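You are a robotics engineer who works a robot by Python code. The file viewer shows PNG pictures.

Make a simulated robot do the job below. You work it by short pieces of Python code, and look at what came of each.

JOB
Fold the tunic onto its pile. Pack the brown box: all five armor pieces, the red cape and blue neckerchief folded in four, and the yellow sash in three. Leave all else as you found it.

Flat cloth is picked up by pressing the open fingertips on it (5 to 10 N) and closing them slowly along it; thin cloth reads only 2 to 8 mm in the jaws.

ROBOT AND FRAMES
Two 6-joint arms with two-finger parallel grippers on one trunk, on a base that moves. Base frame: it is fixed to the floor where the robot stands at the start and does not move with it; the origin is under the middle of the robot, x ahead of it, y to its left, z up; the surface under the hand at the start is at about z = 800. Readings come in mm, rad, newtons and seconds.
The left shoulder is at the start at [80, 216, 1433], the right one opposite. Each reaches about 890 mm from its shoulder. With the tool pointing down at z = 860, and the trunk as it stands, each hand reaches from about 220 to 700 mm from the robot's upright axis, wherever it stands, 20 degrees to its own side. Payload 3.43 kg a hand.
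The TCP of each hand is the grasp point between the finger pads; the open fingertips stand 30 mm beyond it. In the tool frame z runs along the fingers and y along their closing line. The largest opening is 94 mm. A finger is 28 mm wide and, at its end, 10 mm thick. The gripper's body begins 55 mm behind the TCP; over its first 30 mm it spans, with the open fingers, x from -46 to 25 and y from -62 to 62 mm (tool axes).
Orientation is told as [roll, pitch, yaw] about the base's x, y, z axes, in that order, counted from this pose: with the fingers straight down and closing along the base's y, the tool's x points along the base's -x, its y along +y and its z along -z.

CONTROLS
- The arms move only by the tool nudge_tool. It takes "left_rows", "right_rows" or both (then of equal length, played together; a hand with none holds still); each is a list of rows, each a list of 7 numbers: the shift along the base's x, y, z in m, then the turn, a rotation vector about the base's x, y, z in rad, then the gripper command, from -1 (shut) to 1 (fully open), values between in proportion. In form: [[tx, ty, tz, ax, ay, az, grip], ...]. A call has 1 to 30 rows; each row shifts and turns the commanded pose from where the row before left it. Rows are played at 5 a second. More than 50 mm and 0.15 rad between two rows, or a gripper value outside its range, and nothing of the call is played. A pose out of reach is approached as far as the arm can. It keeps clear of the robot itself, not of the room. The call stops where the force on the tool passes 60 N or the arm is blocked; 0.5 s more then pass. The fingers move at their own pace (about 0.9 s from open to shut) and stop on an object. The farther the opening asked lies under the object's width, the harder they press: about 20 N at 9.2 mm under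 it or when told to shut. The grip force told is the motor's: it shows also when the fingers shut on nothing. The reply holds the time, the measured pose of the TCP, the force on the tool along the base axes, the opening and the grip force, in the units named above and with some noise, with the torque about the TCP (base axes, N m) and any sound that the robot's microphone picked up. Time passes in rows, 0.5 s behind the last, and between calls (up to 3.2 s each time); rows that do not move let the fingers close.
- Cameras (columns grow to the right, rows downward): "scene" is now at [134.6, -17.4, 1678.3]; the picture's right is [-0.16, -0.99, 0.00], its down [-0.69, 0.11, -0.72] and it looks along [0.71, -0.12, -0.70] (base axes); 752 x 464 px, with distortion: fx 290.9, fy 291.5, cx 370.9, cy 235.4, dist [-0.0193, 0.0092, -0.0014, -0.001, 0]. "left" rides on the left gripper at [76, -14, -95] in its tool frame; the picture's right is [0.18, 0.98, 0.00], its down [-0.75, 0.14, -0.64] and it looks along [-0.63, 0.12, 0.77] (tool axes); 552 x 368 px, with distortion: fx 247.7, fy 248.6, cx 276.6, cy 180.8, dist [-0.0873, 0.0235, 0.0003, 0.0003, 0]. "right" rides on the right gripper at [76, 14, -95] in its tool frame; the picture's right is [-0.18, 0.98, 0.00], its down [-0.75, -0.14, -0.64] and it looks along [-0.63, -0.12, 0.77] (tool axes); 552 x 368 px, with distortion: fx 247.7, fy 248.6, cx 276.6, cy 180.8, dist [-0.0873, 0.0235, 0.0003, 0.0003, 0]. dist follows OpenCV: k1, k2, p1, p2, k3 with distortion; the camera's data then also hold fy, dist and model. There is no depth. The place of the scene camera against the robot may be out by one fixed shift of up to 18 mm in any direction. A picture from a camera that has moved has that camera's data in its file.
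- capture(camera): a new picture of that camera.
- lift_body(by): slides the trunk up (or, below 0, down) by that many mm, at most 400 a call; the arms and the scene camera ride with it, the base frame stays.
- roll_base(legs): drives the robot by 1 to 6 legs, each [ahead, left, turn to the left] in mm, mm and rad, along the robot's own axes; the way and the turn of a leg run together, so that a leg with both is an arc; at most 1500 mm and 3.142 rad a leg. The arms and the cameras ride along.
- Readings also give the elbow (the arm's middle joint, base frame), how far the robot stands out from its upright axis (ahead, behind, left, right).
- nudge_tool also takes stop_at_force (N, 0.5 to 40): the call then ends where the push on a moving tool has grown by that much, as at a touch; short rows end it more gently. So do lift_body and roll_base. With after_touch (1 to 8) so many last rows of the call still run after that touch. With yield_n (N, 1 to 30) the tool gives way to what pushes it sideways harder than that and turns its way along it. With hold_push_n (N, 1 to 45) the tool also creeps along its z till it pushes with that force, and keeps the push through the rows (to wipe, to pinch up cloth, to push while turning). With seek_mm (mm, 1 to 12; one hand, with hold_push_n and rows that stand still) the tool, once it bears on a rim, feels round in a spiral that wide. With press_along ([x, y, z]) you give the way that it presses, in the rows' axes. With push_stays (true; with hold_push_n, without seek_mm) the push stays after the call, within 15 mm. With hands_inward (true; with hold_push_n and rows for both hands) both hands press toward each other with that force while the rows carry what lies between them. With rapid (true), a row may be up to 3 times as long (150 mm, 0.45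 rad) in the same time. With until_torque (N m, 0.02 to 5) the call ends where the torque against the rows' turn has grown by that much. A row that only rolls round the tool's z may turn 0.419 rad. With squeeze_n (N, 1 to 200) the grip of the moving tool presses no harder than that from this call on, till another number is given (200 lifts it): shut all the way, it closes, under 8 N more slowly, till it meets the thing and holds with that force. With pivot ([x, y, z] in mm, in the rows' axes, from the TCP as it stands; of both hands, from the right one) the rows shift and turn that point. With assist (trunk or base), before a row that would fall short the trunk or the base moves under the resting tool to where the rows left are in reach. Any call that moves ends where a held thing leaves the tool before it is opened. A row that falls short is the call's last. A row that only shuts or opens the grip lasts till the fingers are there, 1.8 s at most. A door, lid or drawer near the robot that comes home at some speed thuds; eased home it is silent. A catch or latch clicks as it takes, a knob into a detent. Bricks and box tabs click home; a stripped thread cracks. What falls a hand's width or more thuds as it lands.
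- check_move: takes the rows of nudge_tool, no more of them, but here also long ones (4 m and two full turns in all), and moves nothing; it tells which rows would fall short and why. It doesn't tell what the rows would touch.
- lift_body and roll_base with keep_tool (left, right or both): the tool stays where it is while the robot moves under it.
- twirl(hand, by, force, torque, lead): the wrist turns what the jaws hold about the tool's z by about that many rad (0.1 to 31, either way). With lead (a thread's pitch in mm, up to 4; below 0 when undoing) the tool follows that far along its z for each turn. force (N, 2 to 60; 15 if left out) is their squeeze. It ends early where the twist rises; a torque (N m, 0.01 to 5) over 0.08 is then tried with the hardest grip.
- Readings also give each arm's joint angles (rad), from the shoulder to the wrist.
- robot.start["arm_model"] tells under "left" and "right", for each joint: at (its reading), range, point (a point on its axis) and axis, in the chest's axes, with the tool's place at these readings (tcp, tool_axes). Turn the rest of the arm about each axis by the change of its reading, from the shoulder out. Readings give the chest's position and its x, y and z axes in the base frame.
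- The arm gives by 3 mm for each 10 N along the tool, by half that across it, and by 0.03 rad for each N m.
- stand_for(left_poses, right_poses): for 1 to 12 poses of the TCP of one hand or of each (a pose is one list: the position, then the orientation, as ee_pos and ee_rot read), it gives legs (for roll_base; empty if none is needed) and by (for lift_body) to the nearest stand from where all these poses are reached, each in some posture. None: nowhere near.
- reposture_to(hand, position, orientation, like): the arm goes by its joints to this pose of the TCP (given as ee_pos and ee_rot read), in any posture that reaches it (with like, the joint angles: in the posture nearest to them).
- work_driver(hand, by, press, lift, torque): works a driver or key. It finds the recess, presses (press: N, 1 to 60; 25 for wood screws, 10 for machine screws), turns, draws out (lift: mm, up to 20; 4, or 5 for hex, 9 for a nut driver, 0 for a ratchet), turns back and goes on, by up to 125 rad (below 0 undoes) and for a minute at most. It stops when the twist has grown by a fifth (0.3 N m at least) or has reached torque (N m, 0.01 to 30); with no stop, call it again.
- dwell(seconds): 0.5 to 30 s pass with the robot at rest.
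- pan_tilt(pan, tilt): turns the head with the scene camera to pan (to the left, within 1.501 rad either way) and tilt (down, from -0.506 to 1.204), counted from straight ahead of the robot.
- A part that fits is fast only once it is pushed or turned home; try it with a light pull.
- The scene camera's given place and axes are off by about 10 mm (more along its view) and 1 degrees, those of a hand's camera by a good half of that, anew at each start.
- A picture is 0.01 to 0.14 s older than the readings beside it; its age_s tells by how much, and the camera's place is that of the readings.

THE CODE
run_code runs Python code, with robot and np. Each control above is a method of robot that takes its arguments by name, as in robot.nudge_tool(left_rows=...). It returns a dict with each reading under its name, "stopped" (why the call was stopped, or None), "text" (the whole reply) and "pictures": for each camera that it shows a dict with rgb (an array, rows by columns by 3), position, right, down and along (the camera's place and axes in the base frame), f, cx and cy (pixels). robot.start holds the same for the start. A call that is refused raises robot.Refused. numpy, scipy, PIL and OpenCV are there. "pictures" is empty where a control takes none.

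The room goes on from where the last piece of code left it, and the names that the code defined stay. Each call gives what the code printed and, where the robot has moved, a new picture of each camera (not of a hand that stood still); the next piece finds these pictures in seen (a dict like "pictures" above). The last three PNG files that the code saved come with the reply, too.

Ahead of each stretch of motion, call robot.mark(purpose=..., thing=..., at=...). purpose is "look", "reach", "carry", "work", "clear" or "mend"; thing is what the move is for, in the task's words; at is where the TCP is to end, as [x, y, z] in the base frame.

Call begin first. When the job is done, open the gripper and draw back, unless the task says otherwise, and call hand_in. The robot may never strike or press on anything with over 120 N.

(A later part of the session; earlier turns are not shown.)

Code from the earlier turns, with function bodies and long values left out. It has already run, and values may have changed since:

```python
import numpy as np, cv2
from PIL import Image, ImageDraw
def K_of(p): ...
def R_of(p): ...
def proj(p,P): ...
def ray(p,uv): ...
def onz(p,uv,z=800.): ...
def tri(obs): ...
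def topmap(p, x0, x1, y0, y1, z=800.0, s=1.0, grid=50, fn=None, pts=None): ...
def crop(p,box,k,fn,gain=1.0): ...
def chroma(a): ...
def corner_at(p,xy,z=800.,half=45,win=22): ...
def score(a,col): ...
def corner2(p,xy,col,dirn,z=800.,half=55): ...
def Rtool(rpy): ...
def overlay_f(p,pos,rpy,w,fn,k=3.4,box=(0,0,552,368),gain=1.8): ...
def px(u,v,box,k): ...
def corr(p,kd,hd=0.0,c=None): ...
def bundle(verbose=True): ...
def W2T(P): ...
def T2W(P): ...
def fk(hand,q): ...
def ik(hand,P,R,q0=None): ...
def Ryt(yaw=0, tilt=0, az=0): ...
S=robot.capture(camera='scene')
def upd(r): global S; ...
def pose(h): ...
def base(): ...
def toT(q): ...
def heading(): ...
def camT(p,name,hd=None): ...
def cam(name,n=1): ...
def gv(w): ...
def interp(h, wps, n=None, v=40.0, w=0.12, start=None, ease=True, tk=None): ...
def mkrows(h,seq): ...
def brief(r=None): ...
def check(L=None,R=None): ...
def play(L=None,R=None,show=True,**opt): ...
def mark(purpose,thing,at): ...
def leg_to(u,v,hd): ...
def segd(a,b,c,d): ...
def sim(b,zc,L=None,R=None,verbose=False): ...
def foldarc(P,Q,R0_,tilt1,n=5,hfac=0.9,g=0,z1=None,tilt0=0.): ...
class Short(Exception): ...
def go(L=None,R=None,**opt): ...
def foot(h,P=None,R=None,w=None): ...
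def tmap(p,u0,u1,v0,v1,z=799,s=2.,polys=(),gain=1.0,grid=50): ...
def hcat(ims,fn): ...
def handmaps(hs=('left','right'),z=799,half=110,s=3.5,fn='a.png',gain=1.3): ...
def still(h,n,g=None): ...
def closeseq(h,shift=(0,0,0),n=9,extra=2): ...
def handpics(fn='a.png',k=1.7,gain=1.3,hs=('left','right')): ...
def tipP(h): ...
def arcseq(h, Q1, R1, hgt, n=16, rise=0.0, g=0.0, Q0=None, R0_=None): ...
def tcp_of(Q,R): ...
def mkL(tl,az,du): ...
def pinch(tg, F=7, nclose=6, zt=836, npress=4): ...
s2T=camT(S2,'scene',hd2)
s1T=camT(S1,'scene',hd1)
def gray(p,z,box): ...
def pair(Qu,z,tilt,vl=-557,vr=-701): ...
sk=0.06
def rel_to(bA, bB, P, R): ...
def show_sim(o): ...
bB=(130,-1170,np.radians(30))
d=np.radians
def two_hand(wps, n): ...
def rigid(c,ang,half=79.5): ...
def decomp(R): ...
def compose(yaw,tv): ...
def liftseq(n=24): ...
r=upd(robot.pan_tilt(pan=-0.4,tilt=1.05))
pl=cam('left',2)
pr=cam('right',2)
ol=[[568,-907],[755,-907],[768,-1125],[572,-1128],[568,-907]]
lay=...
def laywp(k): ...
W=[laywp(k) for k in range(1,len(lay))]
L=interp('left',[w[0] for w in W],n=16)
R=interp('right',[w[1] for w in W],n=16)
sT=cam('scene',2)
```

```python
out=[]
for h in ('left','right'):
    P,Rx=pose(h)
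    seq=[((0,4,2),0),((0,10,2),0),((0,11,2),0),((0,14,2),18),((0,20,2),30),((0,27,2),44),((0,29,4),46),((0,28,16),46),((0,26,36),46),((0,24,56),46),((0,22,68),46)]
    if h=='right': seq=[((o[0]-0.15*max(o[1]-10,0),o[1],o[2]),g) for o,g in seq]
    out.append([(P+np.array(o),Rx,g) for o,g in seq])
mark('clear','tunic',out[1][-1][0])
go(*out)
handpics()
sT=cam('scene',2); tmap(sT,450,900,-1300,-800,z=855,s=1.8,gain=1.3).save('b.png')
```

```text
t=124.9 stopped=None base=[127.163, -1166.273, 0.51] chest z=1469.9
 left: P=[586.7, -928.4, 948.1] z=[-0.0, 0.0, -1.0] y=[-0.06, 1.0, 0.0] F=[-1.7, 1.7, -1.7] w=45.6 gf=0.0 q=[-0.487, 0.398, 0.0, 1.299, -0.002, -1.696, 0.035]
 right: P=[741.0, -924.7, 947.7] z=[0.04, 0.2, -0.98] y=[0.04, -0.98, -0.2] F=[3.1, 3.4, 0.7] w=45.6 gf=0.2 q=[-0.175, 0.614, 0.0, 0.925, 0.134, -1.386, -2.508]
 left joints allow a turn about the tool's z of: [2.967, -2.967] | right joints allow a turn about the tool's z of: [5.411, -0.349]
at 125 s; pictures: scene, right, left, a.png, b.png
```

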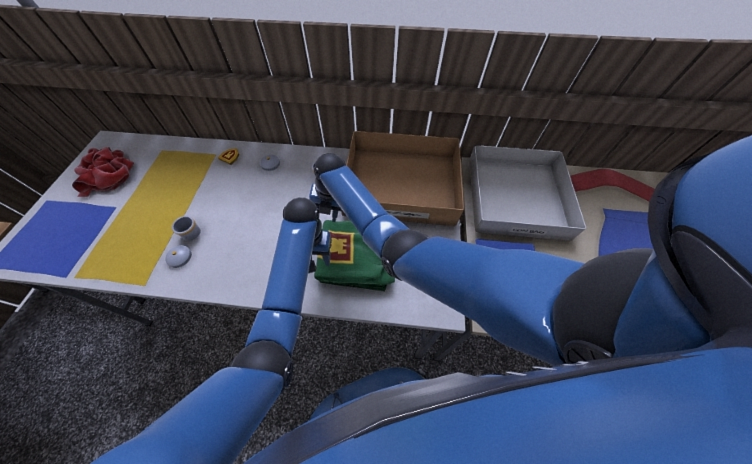

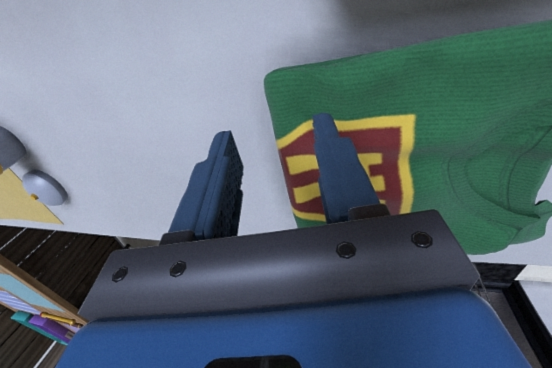

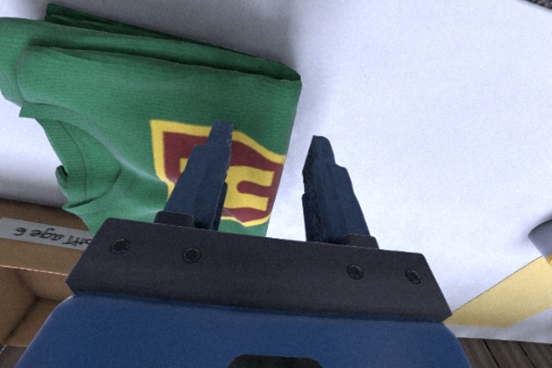

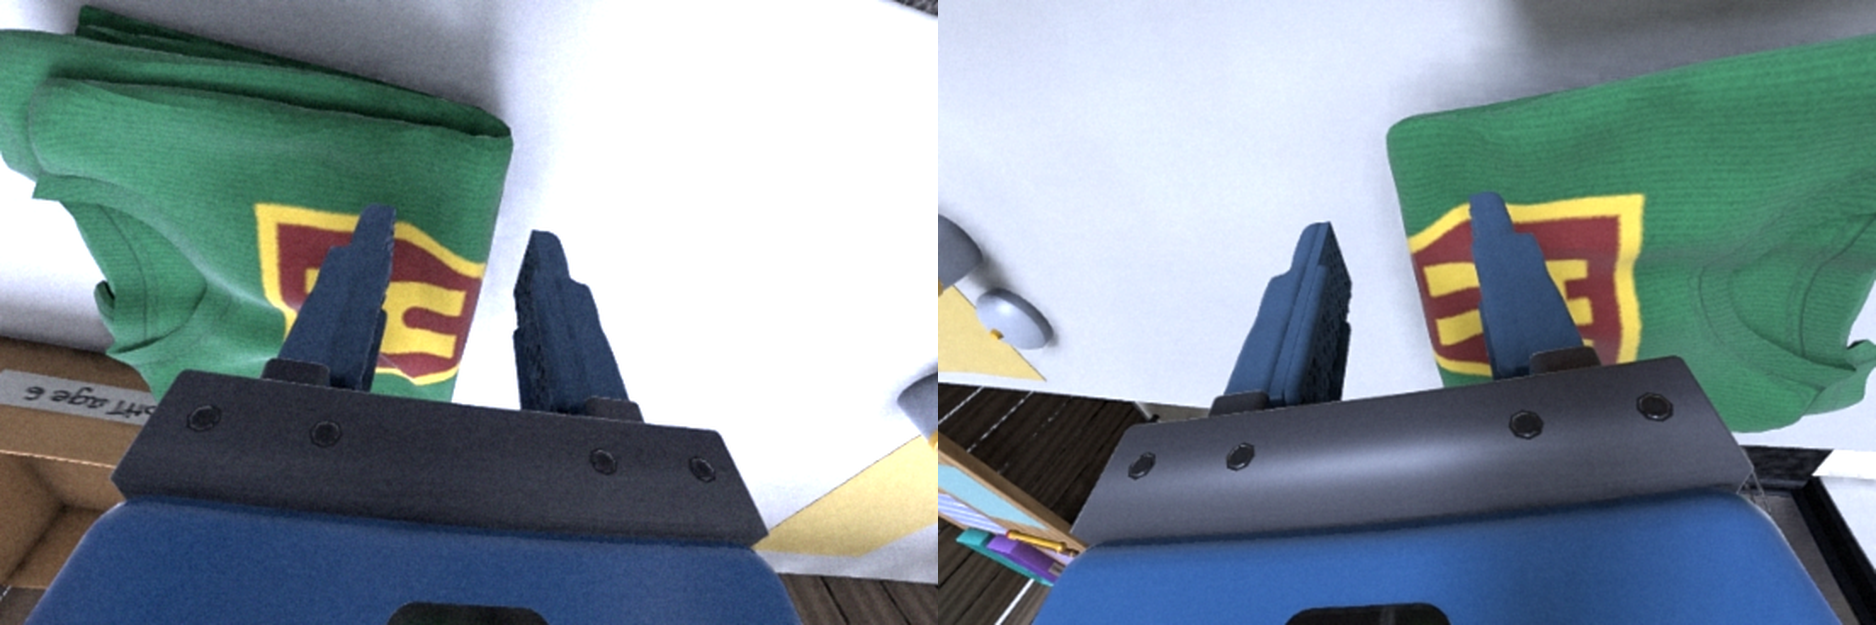

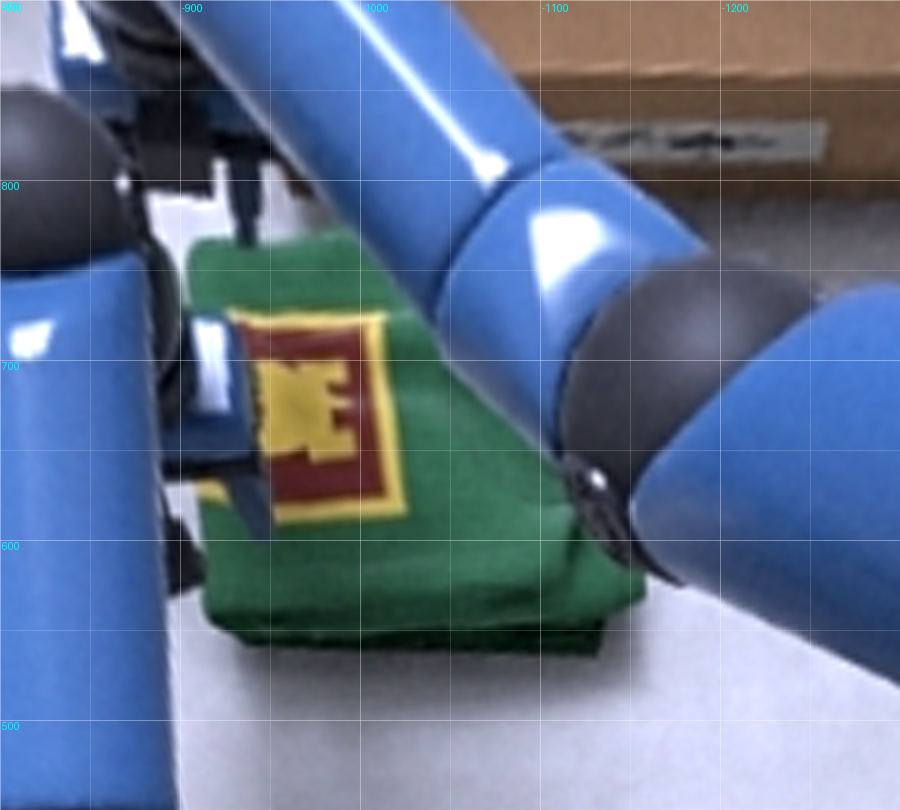

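```python
s3T=cam('scene',4)
hcat([tmap(s2T,790,1220,-1400,-900,z=901,s=1.8,gain=1.5),tmap(s3T,790,1220,-1400,-900,z=901,s=1.8,gain=1.5)],'a.png')
ims=[]
for z in (815,830,862):
    ims.append(np.hstack([np.array(tmap(p,960,1150,-900,-350,z=z,s=1.6,gain=1.6)) for p in (s1T,s3T)]))
Image.fromarray(np.vstack(ims)).save('b.png')
```

```text
at 125 s; pictures: a.png, b.png
```

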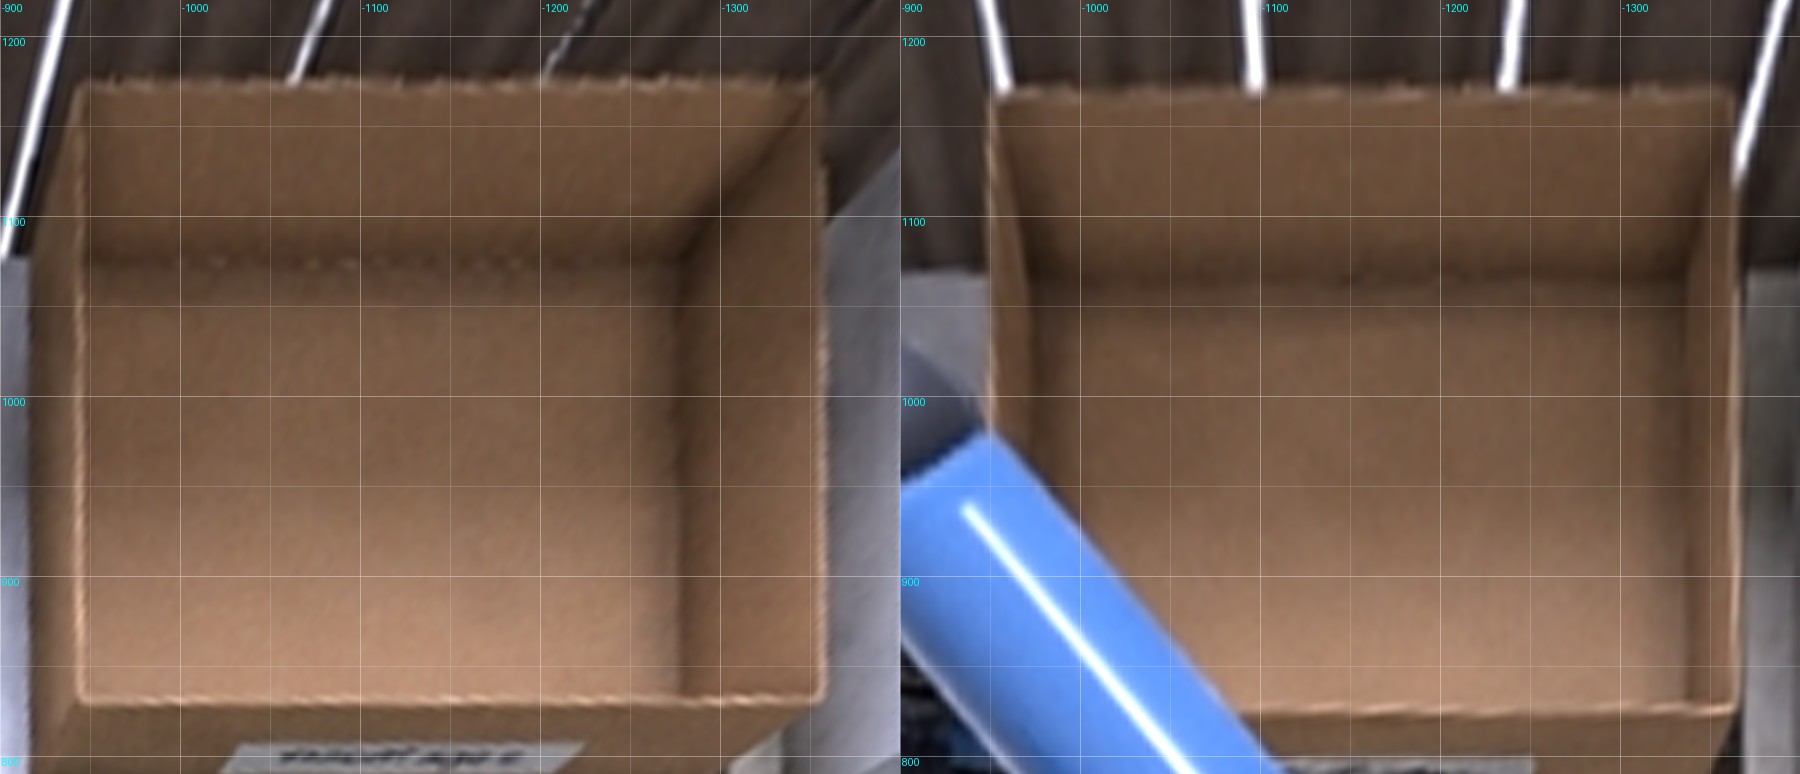

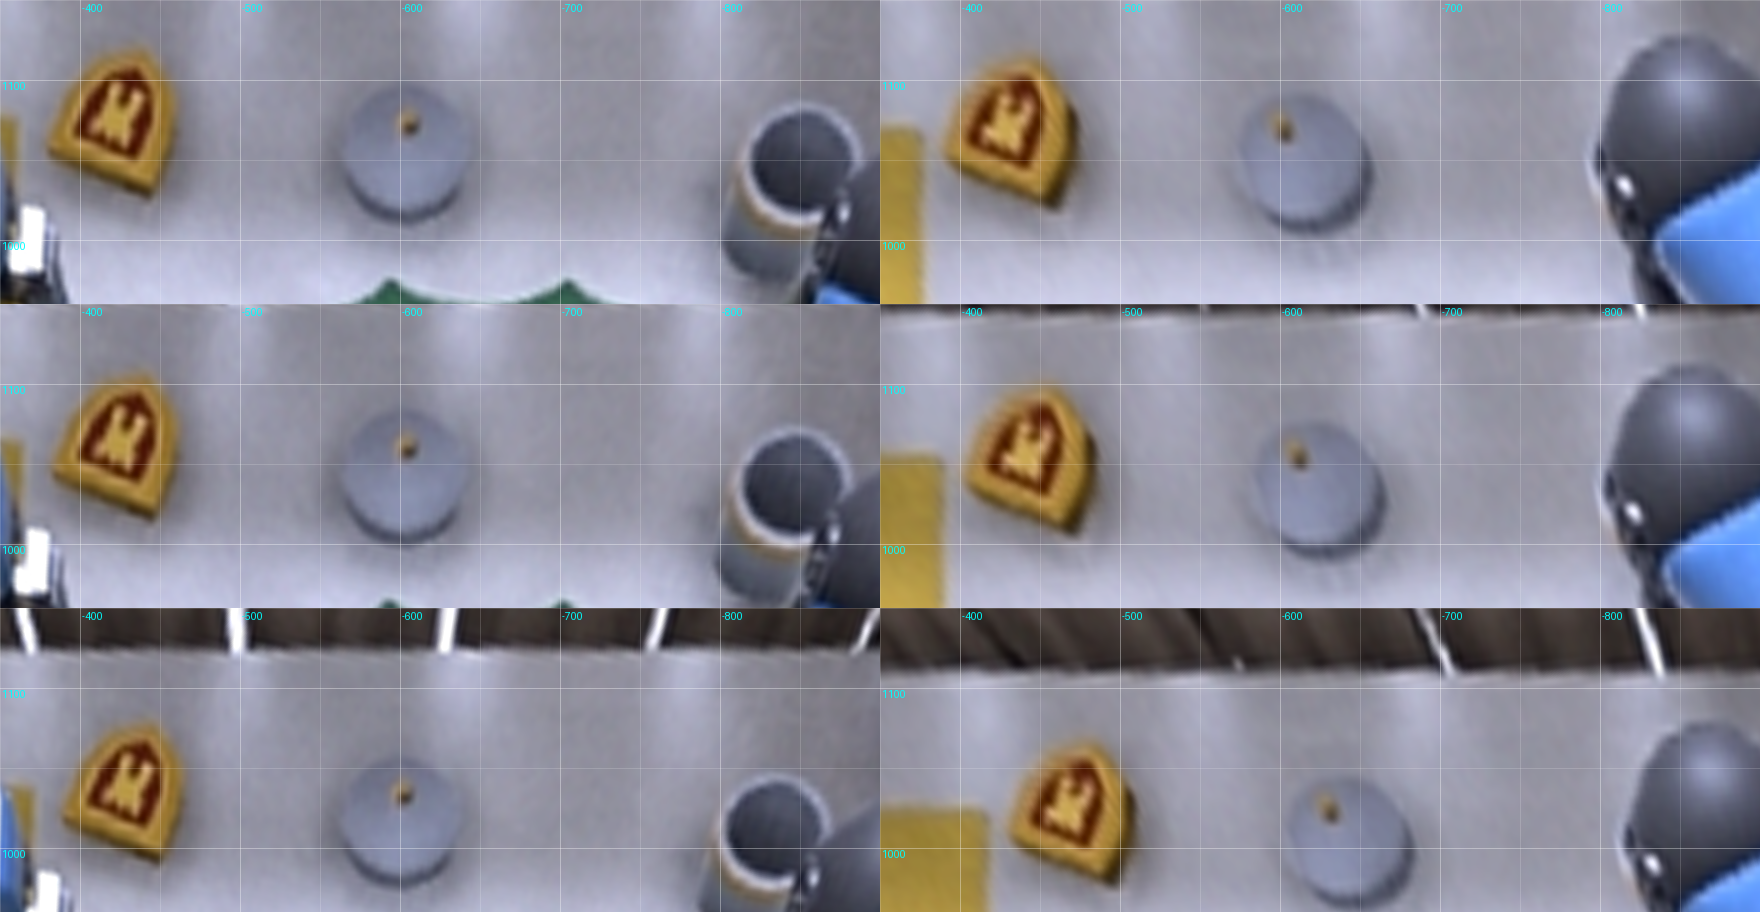

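```python
mark('reach','armor piece: shield',[1065,-428,830])
r=upd(robot.roll_base(legs=[leg_to(292,-660,0)])); brief(r)
r=upd(robot.lift_body(by=-140,keep_tool='both')); brief(r)
r=upd(robot.pan_tilt(pan=-0.2,tilt=0.95))
azS=d(-23); RS=Ryt(azS,d(36),azS)
L=interp('left',[((930,-470,935),Ryt(d(-24),d(28),d(-15)),90),(np.array([1062,-424,826])-62*RS[:,2],RS,90)],n=12)
RC=Ryt(d(52),d(42),d(52))
R=interp('right',[((800,-730,945),Ryt(d(100),d(28),d(55)),80),((720,-700,940),RC,94)],n=18)
show_sim(sim(base(),1330,L,R))
go(L,R)
pl=cam('left',2); tmap(pl,980,1160,-520,-340,z=815,s=4,gain=1.4,grid=25).save('a.png')
sT=cam('scene',3); tmap(sT,480,1200,-1400,-300,z=850,s=1.5,gain=1.3).save('b.png')
```

```text
t=128.6 stopped=None base=[299.313, -661.643, -0.005] chest z=1469.9
 left: P=[817.9, -682.2, 948.6] z=[0.0, 0.0, -1.0] y=[0.45, 0.9, 0.0] F=[-0.2, 2.9, -1.9] w=45.6 gf=0.1 q=[-0.487, 0.398, 0.0, 1.3, -0.002, -1.696, 0.035]
 right: P=[954.1, -755.3, 948.2] z=[0.13, 0.15, -0.98] y=[-0.45, -0.87, -0.2] F=[3.0, 1.2, 2.3] w=45.6 gf=0.0 q=[-0.176, 0.62, 0.0, 0.92, 0.133, -1.386, -2.506]
t=130.8 stopped=None base=[299.507, -661.531, -0.005] chest z=1377.8
 left: P=[818.5, -681.2, 949.3] z=[0.0, 0.0, -1.0] y=[0.44, 0.9, 0.0] F=[0.1, 0.7, -0.2] w=45.6 gf=0.0 q=[-0.487, 0.436, 0.0, 1.532, -0.002, -1.969, 0.035]
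 right: P=[955.1, -754.7, 949.2] z=[0.13, 0.15, -0.98] y=[-0.45, -0.87, -0.2] F=[3.1, 1.7, 0.3] w=45.6 gf=0.1 q=[-0.175, 0.618, 0.0, 1.215, 0.131, -1.677, -2.47]
 left hand out of reach, approached as far as the arm can: row 1
err 15.8 0.0 elbow 1.13 1.79 1.36 2.27 j5 -2.01 -1.88 col 282.0 229.0 gap 147.0
t=136.0 stopped=None base=[299.507, -661.531, -0.005] chest z=1377.7
 left: P=[1028.2, -409.2, 876.3] z=[0.54, -0.23, -0.81] y=[0.39, 0.92, 0.0] F=[0.1, 3.3, -0.5] w=89.8 gf=0.1 q=[0.164, 0.56, 0.0, 0.976, 0.37, -1.016, -0.67]
 right: P=[720.2, -699.4, 939.5] z=[0.41, 0.53, -0.74] y=[-0.79, 0.61, -0.0] F=[2.3, 0.4, -0.7] w=93.8 gf=0.0 q=[-0.278, -0.225, 0.0, 2.152, 0.422, -1.326, -0.618]
 left joints allow a turn about the tool's z of: [2.269, -3.665] | right joints allow a turn about the tool's z of: [3.491, -2.269]
at 136 s; pictures: scene, right, left, a.png, b.png
```

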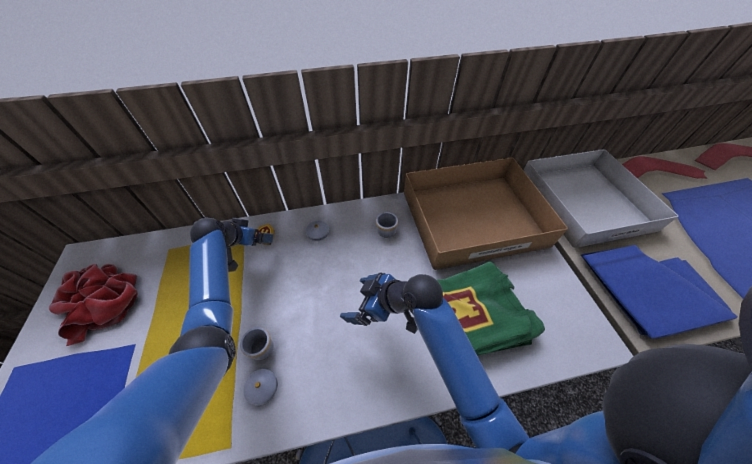

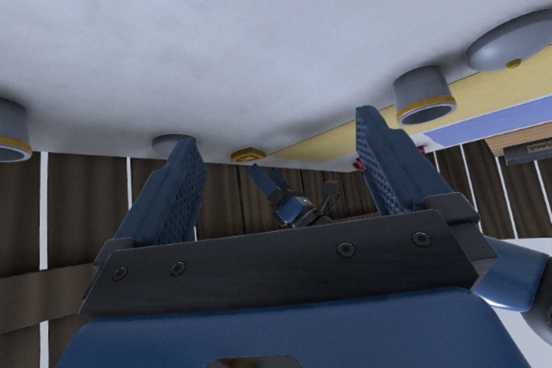

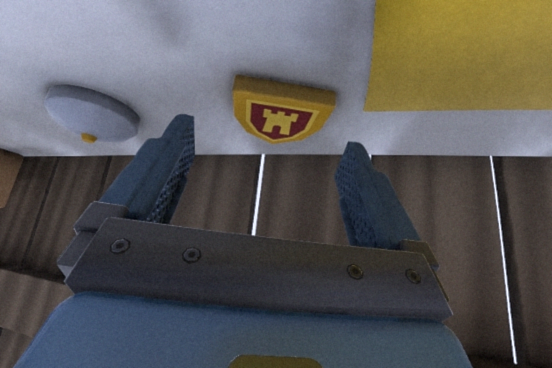

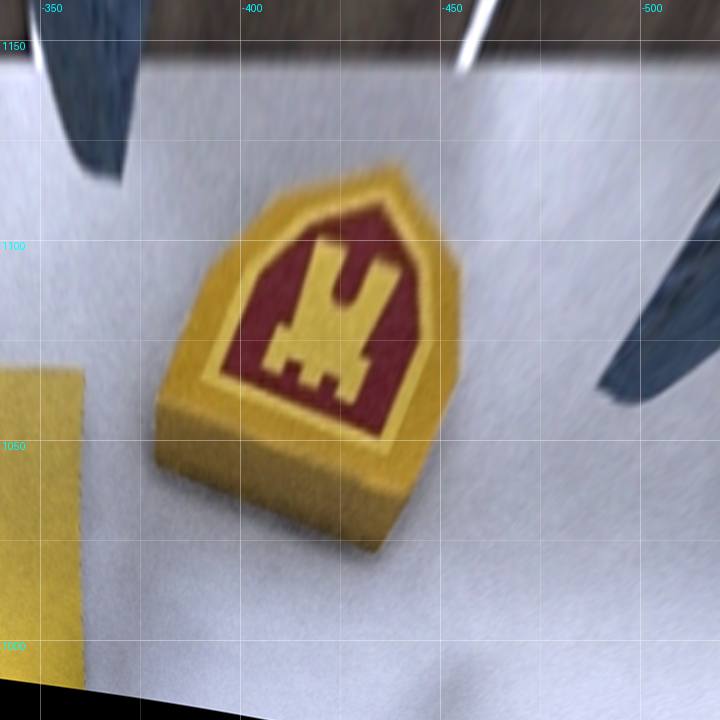

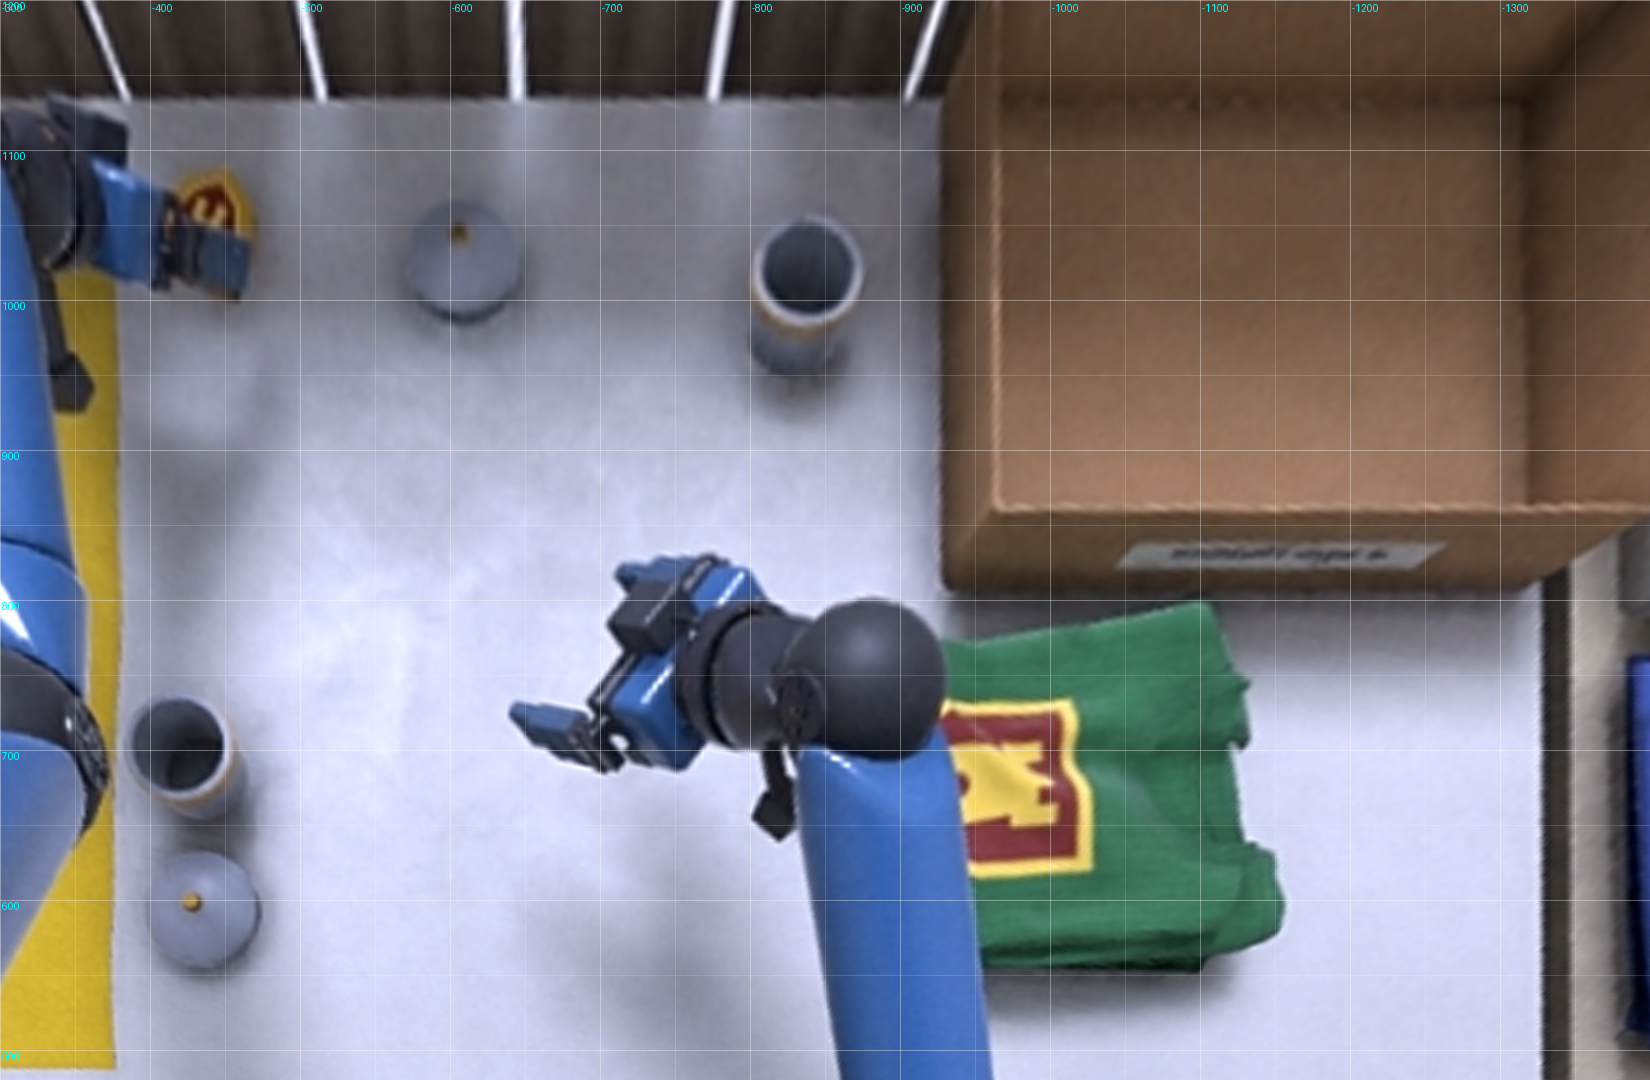

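```python
mark('reach','armor piece: shield',[1070,-418,836])
r=upd(robot.lift_body(by=-83,keep_tool='both')); brief(r)
azS=d(-21.3); RS=Ryt(azS,d(36),azS)
L=interp('left',[((1058,-413,853),RS,90),((1070,-417.7,836),RS,90)],n=6)
go(L,show=False,stop_at_force=8)
brief()
r=play(still('left',1,40)+still('left',4,40),squeeze_n=15)
handpics(hs=('left',),k=2)
```

```text
t=137.7 stopped=None base=[299.507, -661.531, -0.005] chest z=1292.6
 left: P=[1028.5, -409.2, 876.9] z=[0.54, -0.23, -0.81] y=[0.39, 0.92, 0.0] F=[0.4, 3.5, -0.1] w=89.8 gf=0.0 q=[0.164, 0.557, 0.0, 1.251, 0.328, -1.271, -0.569]
 right: P=[720.6, -699.7, 940.5] z=[0.41, 0.53, -0.74] y=[-0.79, 0.61, -0.0] F=[2.0, 1.6, 0.8] w=93.8 gf=0.0 q=[-0.278, -0.124, 0.0, 2.353, 0.408, -1.602, -0.496]
t=140.6 stopped=None base=[299.507, -661.531, -0.005] chest z=1293.0
 left: P=[1070.0, -417.9, 835.4] z=[0.54, -0.22, -0.81] y=[0.37, 0.93, -0.01] F=[1.0, -1.0, 0.3] w=89.8 gf=0.1 q=[0.136, 0.702, 0.0, 0.866, 0.342, -1.03, -0.599]
 right: P=[719.9, -699.4, 939.9] z=[0.41, 0.53, -0.75] y=[-0.79, 0.61, -0.0] F=[3.2, -0.3, -0.2] w=93.8 gf=0.0 q=[-0.279, -0.127, 0.0, 2.351, 0.408, -1.599, -0.497]
 left joints allow a turn about the tool's z of: [2.269, -3.491]
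t=142.5 stopped=None base=[299.507, -661.531, -0.005] chest z=1292.9
 left: P=[1069.9, -417.6, 835.6] z=[0.54, -0.22, -0.81] y=[0.37, 0.93, -0.01] F=[1.6, -1.5, 0.9] w=71.1 gf=13.3 q=[0.138, 0.7, 0.0, 0.867, 0.344, -1.03, -0.6]
 right: P=[719.7, -699.4, 939.9] z=[0.41, 0.53, -0.74] y=[-0.79, 0.61, -0.0] F=[3.1, 0.4, 1.2] w=93.8 gf=0.1 q=[-0.279, -0.127, 0.0, 2.351, 0.408, -1.599, -0.497]
 left joints allow a turn about the tool's z of: [2.269, -3.491]
at 143 s; pictures: scene, left, a.png
```

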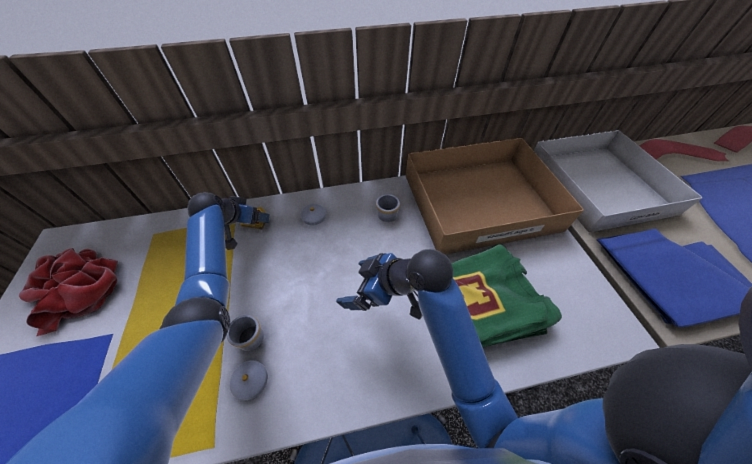

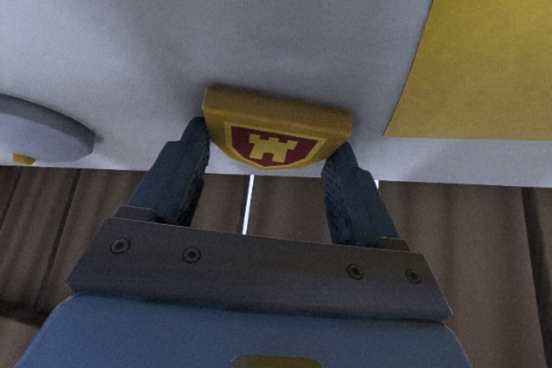

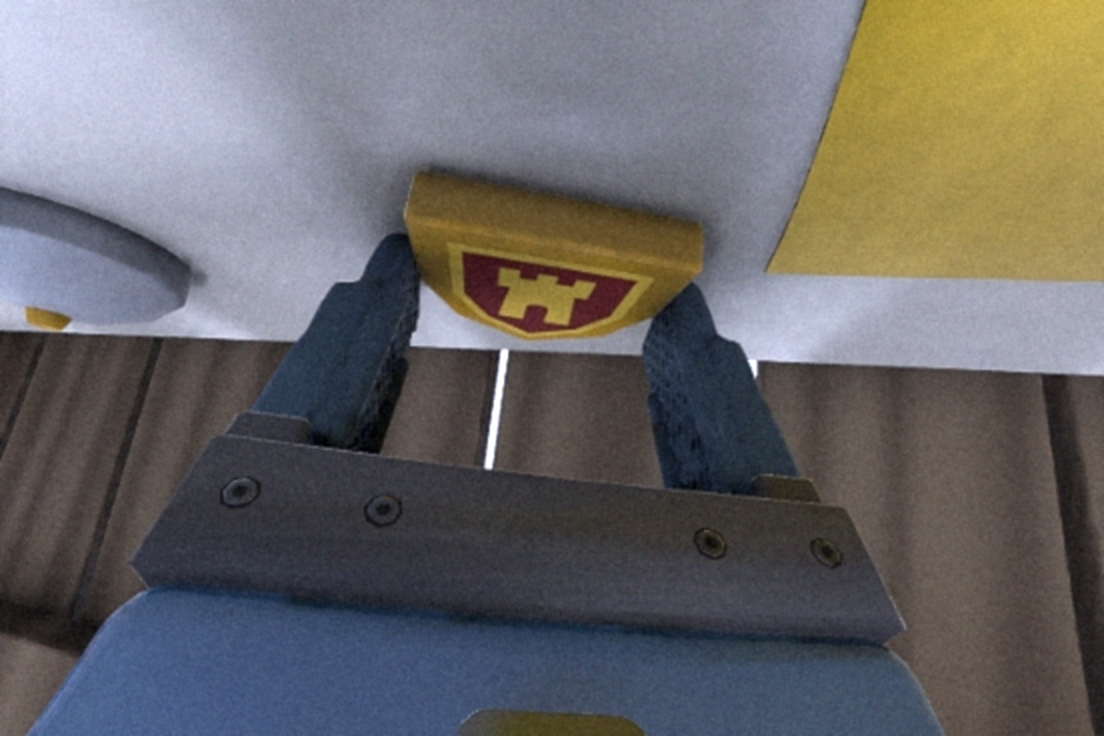

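```python
mark('reach','armor piece: near cuff',[700,-420,842])
RSh=Ryt(0,d(38),0)
L=interp('left',[((1060,-412,875),RS,40),((960,-240,935),RSh,40)],n=14,tk=[0,.25,1])
R=[(*pose('right'),94)]*3+interp('right',[(np.array([700,-421,850])-95*RC[:,2]*[1,1,0.55],RC,94)],n=11)
show_sim(sim(base(),1293,L,R))
go(L,R)
pr=cam('right',2); sT=cam('scene',2)
hcat([tmap(pr,620,780,-500,-340,z=z,s=3.6,gain=1.4,grid=25) for z in (800,862)],'a.png')
crop(pr,(130,0,420,200),4,'b.png',1.5)
```

```text
err 0.0 0.0 elbow 0.88 1.57 1.98 2.35 j5 -1.43 -1.61 col 394.0 185.0 gap 166.0
t=146.4 stopped=None base=[299.507, -661.531, -0.005] chest z=1293.0
 left: P=[959.9, -240.3, 935.1] z=[0.62, 0.0, -0.79] y=[-0.0, 1.0, -0.0] F=[2.0, -2.0, -1.0] w=71.1 gf=13.5 q=[0.438, 0.464, 0.0, 1.58, 0.262, -1.429, -0.382]
 right: P=[662.1, -471.9, 889.0] z=[0.41, 0.53, -0.74] y=[-0.79, 0.62, 0.01] F=[0.0, 0.1, 1.1] w=93.8 gf=0.0 q=[-0.991, 0.056, 0.0, 1.977, -0.047, -1.304, 0.072]
 left joints allow a turn about the tool's z of: [2.618, -3.316] | right joints allow a turn about the tool's z of: [2.793, -2.967]
at 146 s; pictures: scene, right, left, a.png, b.png
```

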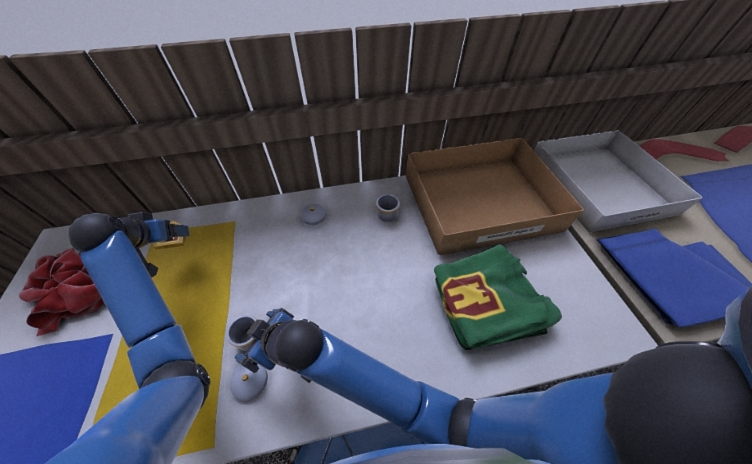

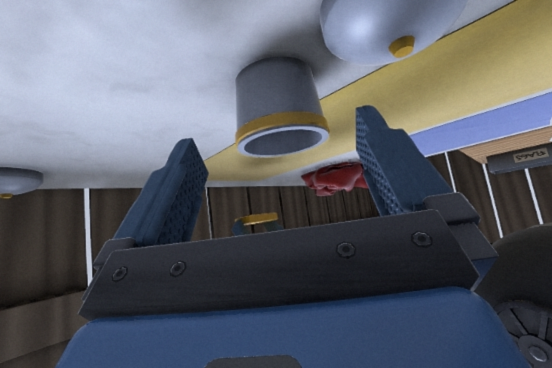

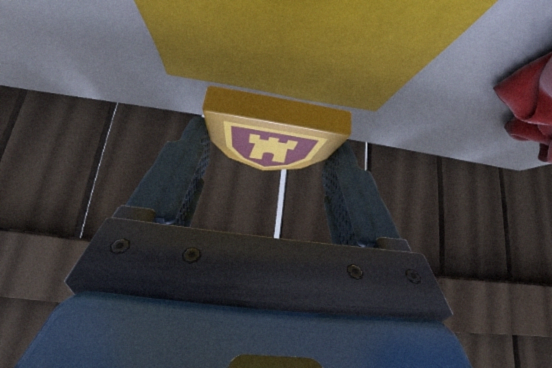

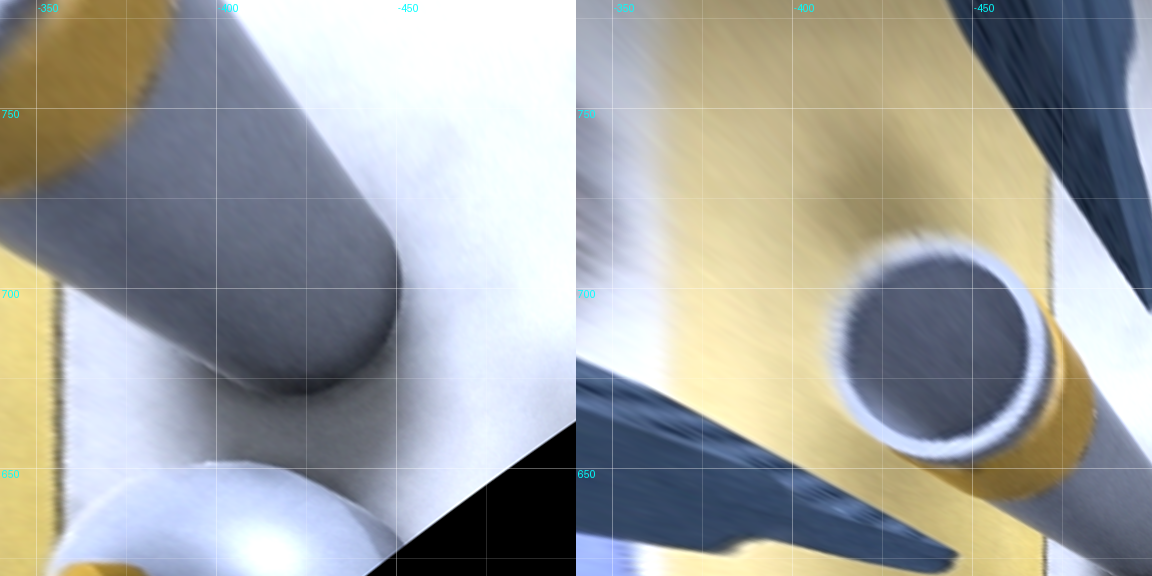

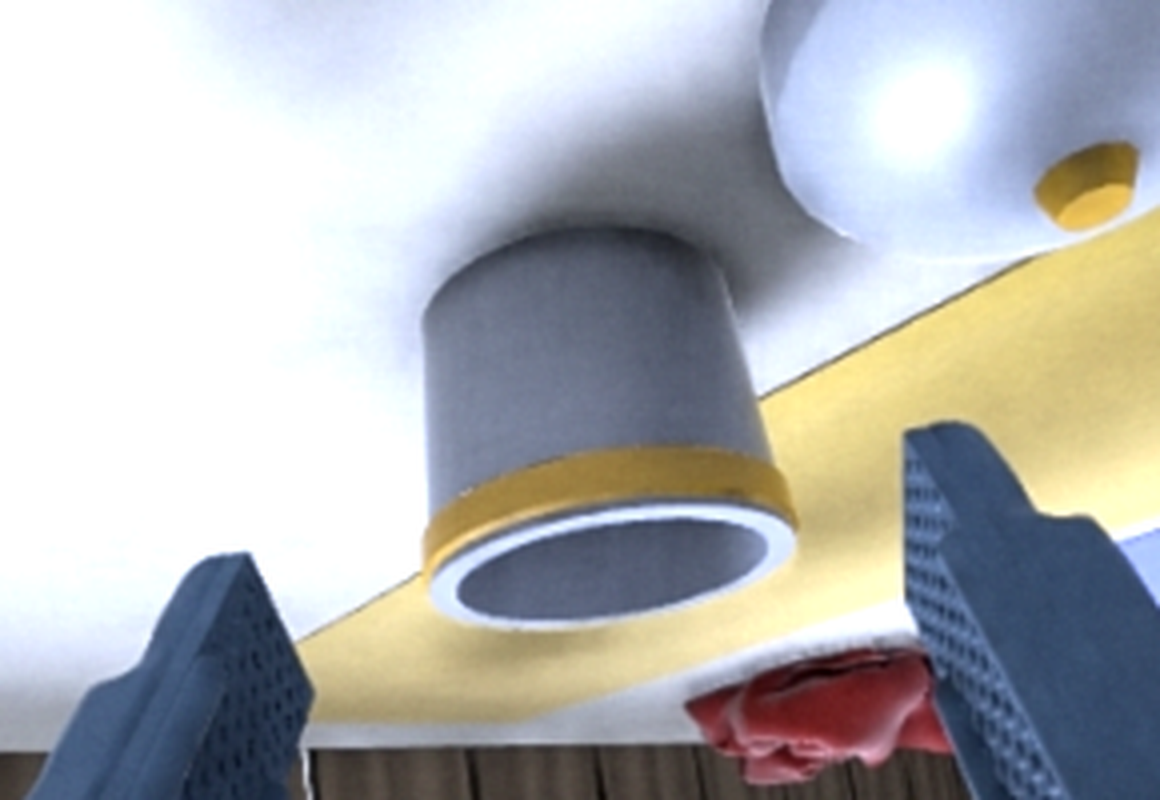

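```python
G_cuff=12.
Pg=np.array([701,-421,846])-G_cuff*RC[:,2]
go(R=interp('right',[(Pg,RC,94)],n=5),show=False)
r=play(R=still('right',5,40),squeeze_n=14)
assert 60<S['right_width']<78
mark('carry','armor piece: near cuff',[1115,-1125,858])
RC2=Ryt(d(25),d(42),d(25))
go(R=interp('right',[(Pg+[0,-4,45],RC,40),((800,-690,975),RC2,40)],n=14,tk=[0,.25,1]))
r=upd(robot.roll_base(legs=[leg_to(298,-855,0)])); brief(r)
sT=cam('scene',3); tmap(sT,780,1220,-1420,-700,z=901,s=1.8,gain=1.4).save('b.png')
```

```text
t=150.4 stopped=None base=[299.507, -661.531, -0.005] chest z=1293.0
 left: P=[959.8, -240.5, 935.2] z=[0.62, 0.0, -0.79] y=[-0.0, 1.0, -0.0] F=[2.5, -1.0, -1.0] w=71.1 gf=13.2 q=[0.438, 0.464, 0.0, 1.58, 0.262, -1.429, -0.382]
 right: P=[695.3, -427.3, 854.9] z=[0.41, 0.53, -0.74] y=[-0.79, 0.62, -0.0] F=[3.3, 0.1, 2.8] w=70.7 gf=12.0 q=[-0.986, 0.176, 0.0, 1.714, -0.052, -1.159, 0.073]
 right joints allow a turn about the tool's z of: [1.571, -2.967]
t=153.6 stopped=None base=[299.507, -661.531, -0.005] chest z=1292.9
 left: P=[959.9, -240.5, 935.1] z=[0.62, 0.0, -0.79] y=[-0.0, 1.0, -0.0] F=[2.1, -1.3, -1.3] w=71.1 gf=13.3 q=[0.438, 0.464, 0.0, 1.58, 0.262, -1.429, -0.382]
 right: P=[800.2, -690.2, 974.3] z=[0.61, 0.28, -0.74] y=[-0.42, 0.91, -0.0] F=[0.3, -0.6, -0.2] w=70.7 gf=12.1 q=[-0.422, 0.082, 0.0, 2.246, 0.012, -1.592, -0.019]
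 right joints allow a turn about the tool's z of: [2.967, -2.967]
t=155.8 stopped=None base=[297.942, -857.277, -0.003] chest z=1293.0
 left: P=[954.5, -433.1, 935.7] z=[0.62, 0.01, -0.79] y=[-0.01, 1.0, 0.0] F=[1.4, -1.9, -0.5] w=71.1 gf=14.0 q=[0.438, 0.463, 0.0, 1.581, 0.258, -1.428, -0.382]
 right: P=[797.4, -884.0, 974.8] z=[0.61, 0.29, -0.74] y=[-0.43, 0.9, -0.0] F=[1.9, 1.2, -0.4] w=70.7 gf=12.0 q=[-0.424, 0.082, 0.0, 2.248, 0.012, -1.593, -0.017]
at 156 s; pictures: scene, right, left, b.png
```

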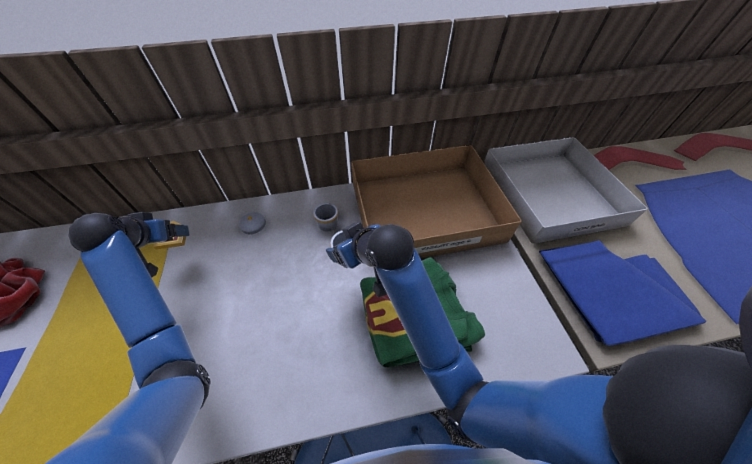

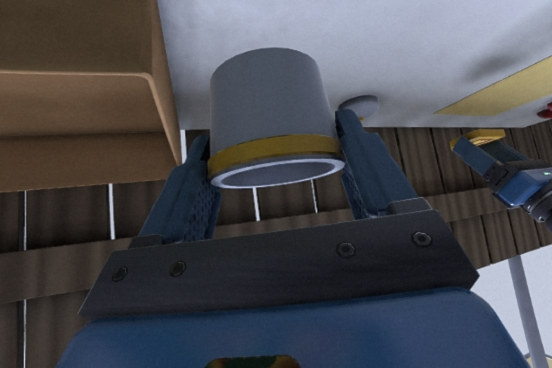

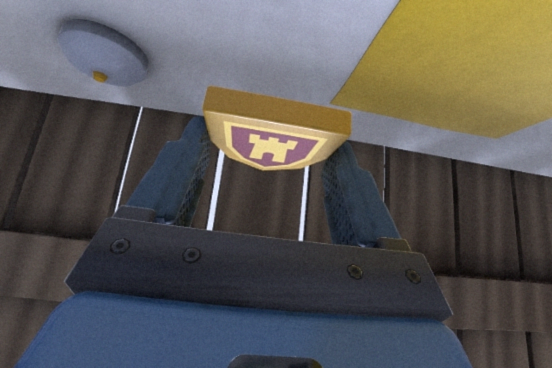

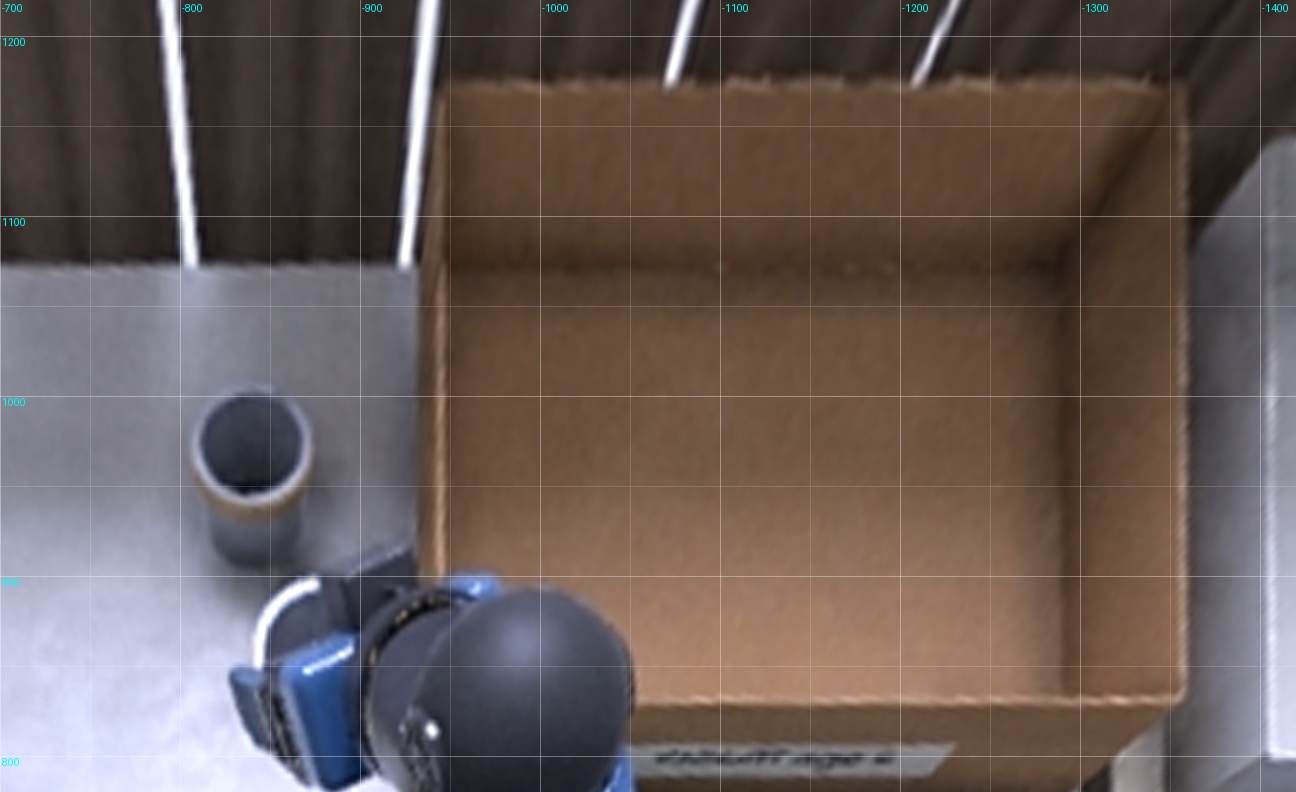

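```python
RC0=Ryt(0,d(42),0)
mark('carry','armor piece: near cuff',[1113,-1125,859])
R=interp('right',[((930,-1060,982),Ryt(d(8),d(42),d(8)),40),((1085,-1122,950),RC0,40),((1112,-1125,872),RC0,40)],n=15)
go(R=R,show=False)
r=play(R=interp('right',[((1113,-1125,853),RC0,40)],n=4,ease=False),stop_at_force=5)
handpics(hs=('right',),k=2)
```

```text
t=160.9 stopped=stopped in row 4 (right hand): the force on the tool changed by as much as was asked; the commanded pose now lies on the row's line, as far along as the tool got base=[298.03, -857.071, -0.001] chest z=1292.9
 left: P=[954.6, -432.2, 938.1] z=[0.62, 0.01, -0.79] y=[-0.01, 1.0, 0.0] F=[0.9, -2.2, -1.4] w=71.1 gf=13.5 q=[0.438, 0.466, 0.0, 1.583, 0.258, -1.435, -0.382]
 right: P=[1113.1, -1125.4, 858.7] z=[0.67, 0.0, -0.74] y=[-0.0, 1.0, -0.0] F=[-0.4, 0.1, -0.7] w=70.7 gf=12.2 q=[0.084, 0.791, 0.0, 0.726, 0.082, -0.784, -0.124]
 right joints allow a turn about the tool's z of: [3.142, -2.793] | stopped in row 4 (right hand): the force on the tool changed by as much as was asked; the commanded pose now lies on the row's line, as far along as the tool got
at 161 s; pictures: scene, right, a.png
```

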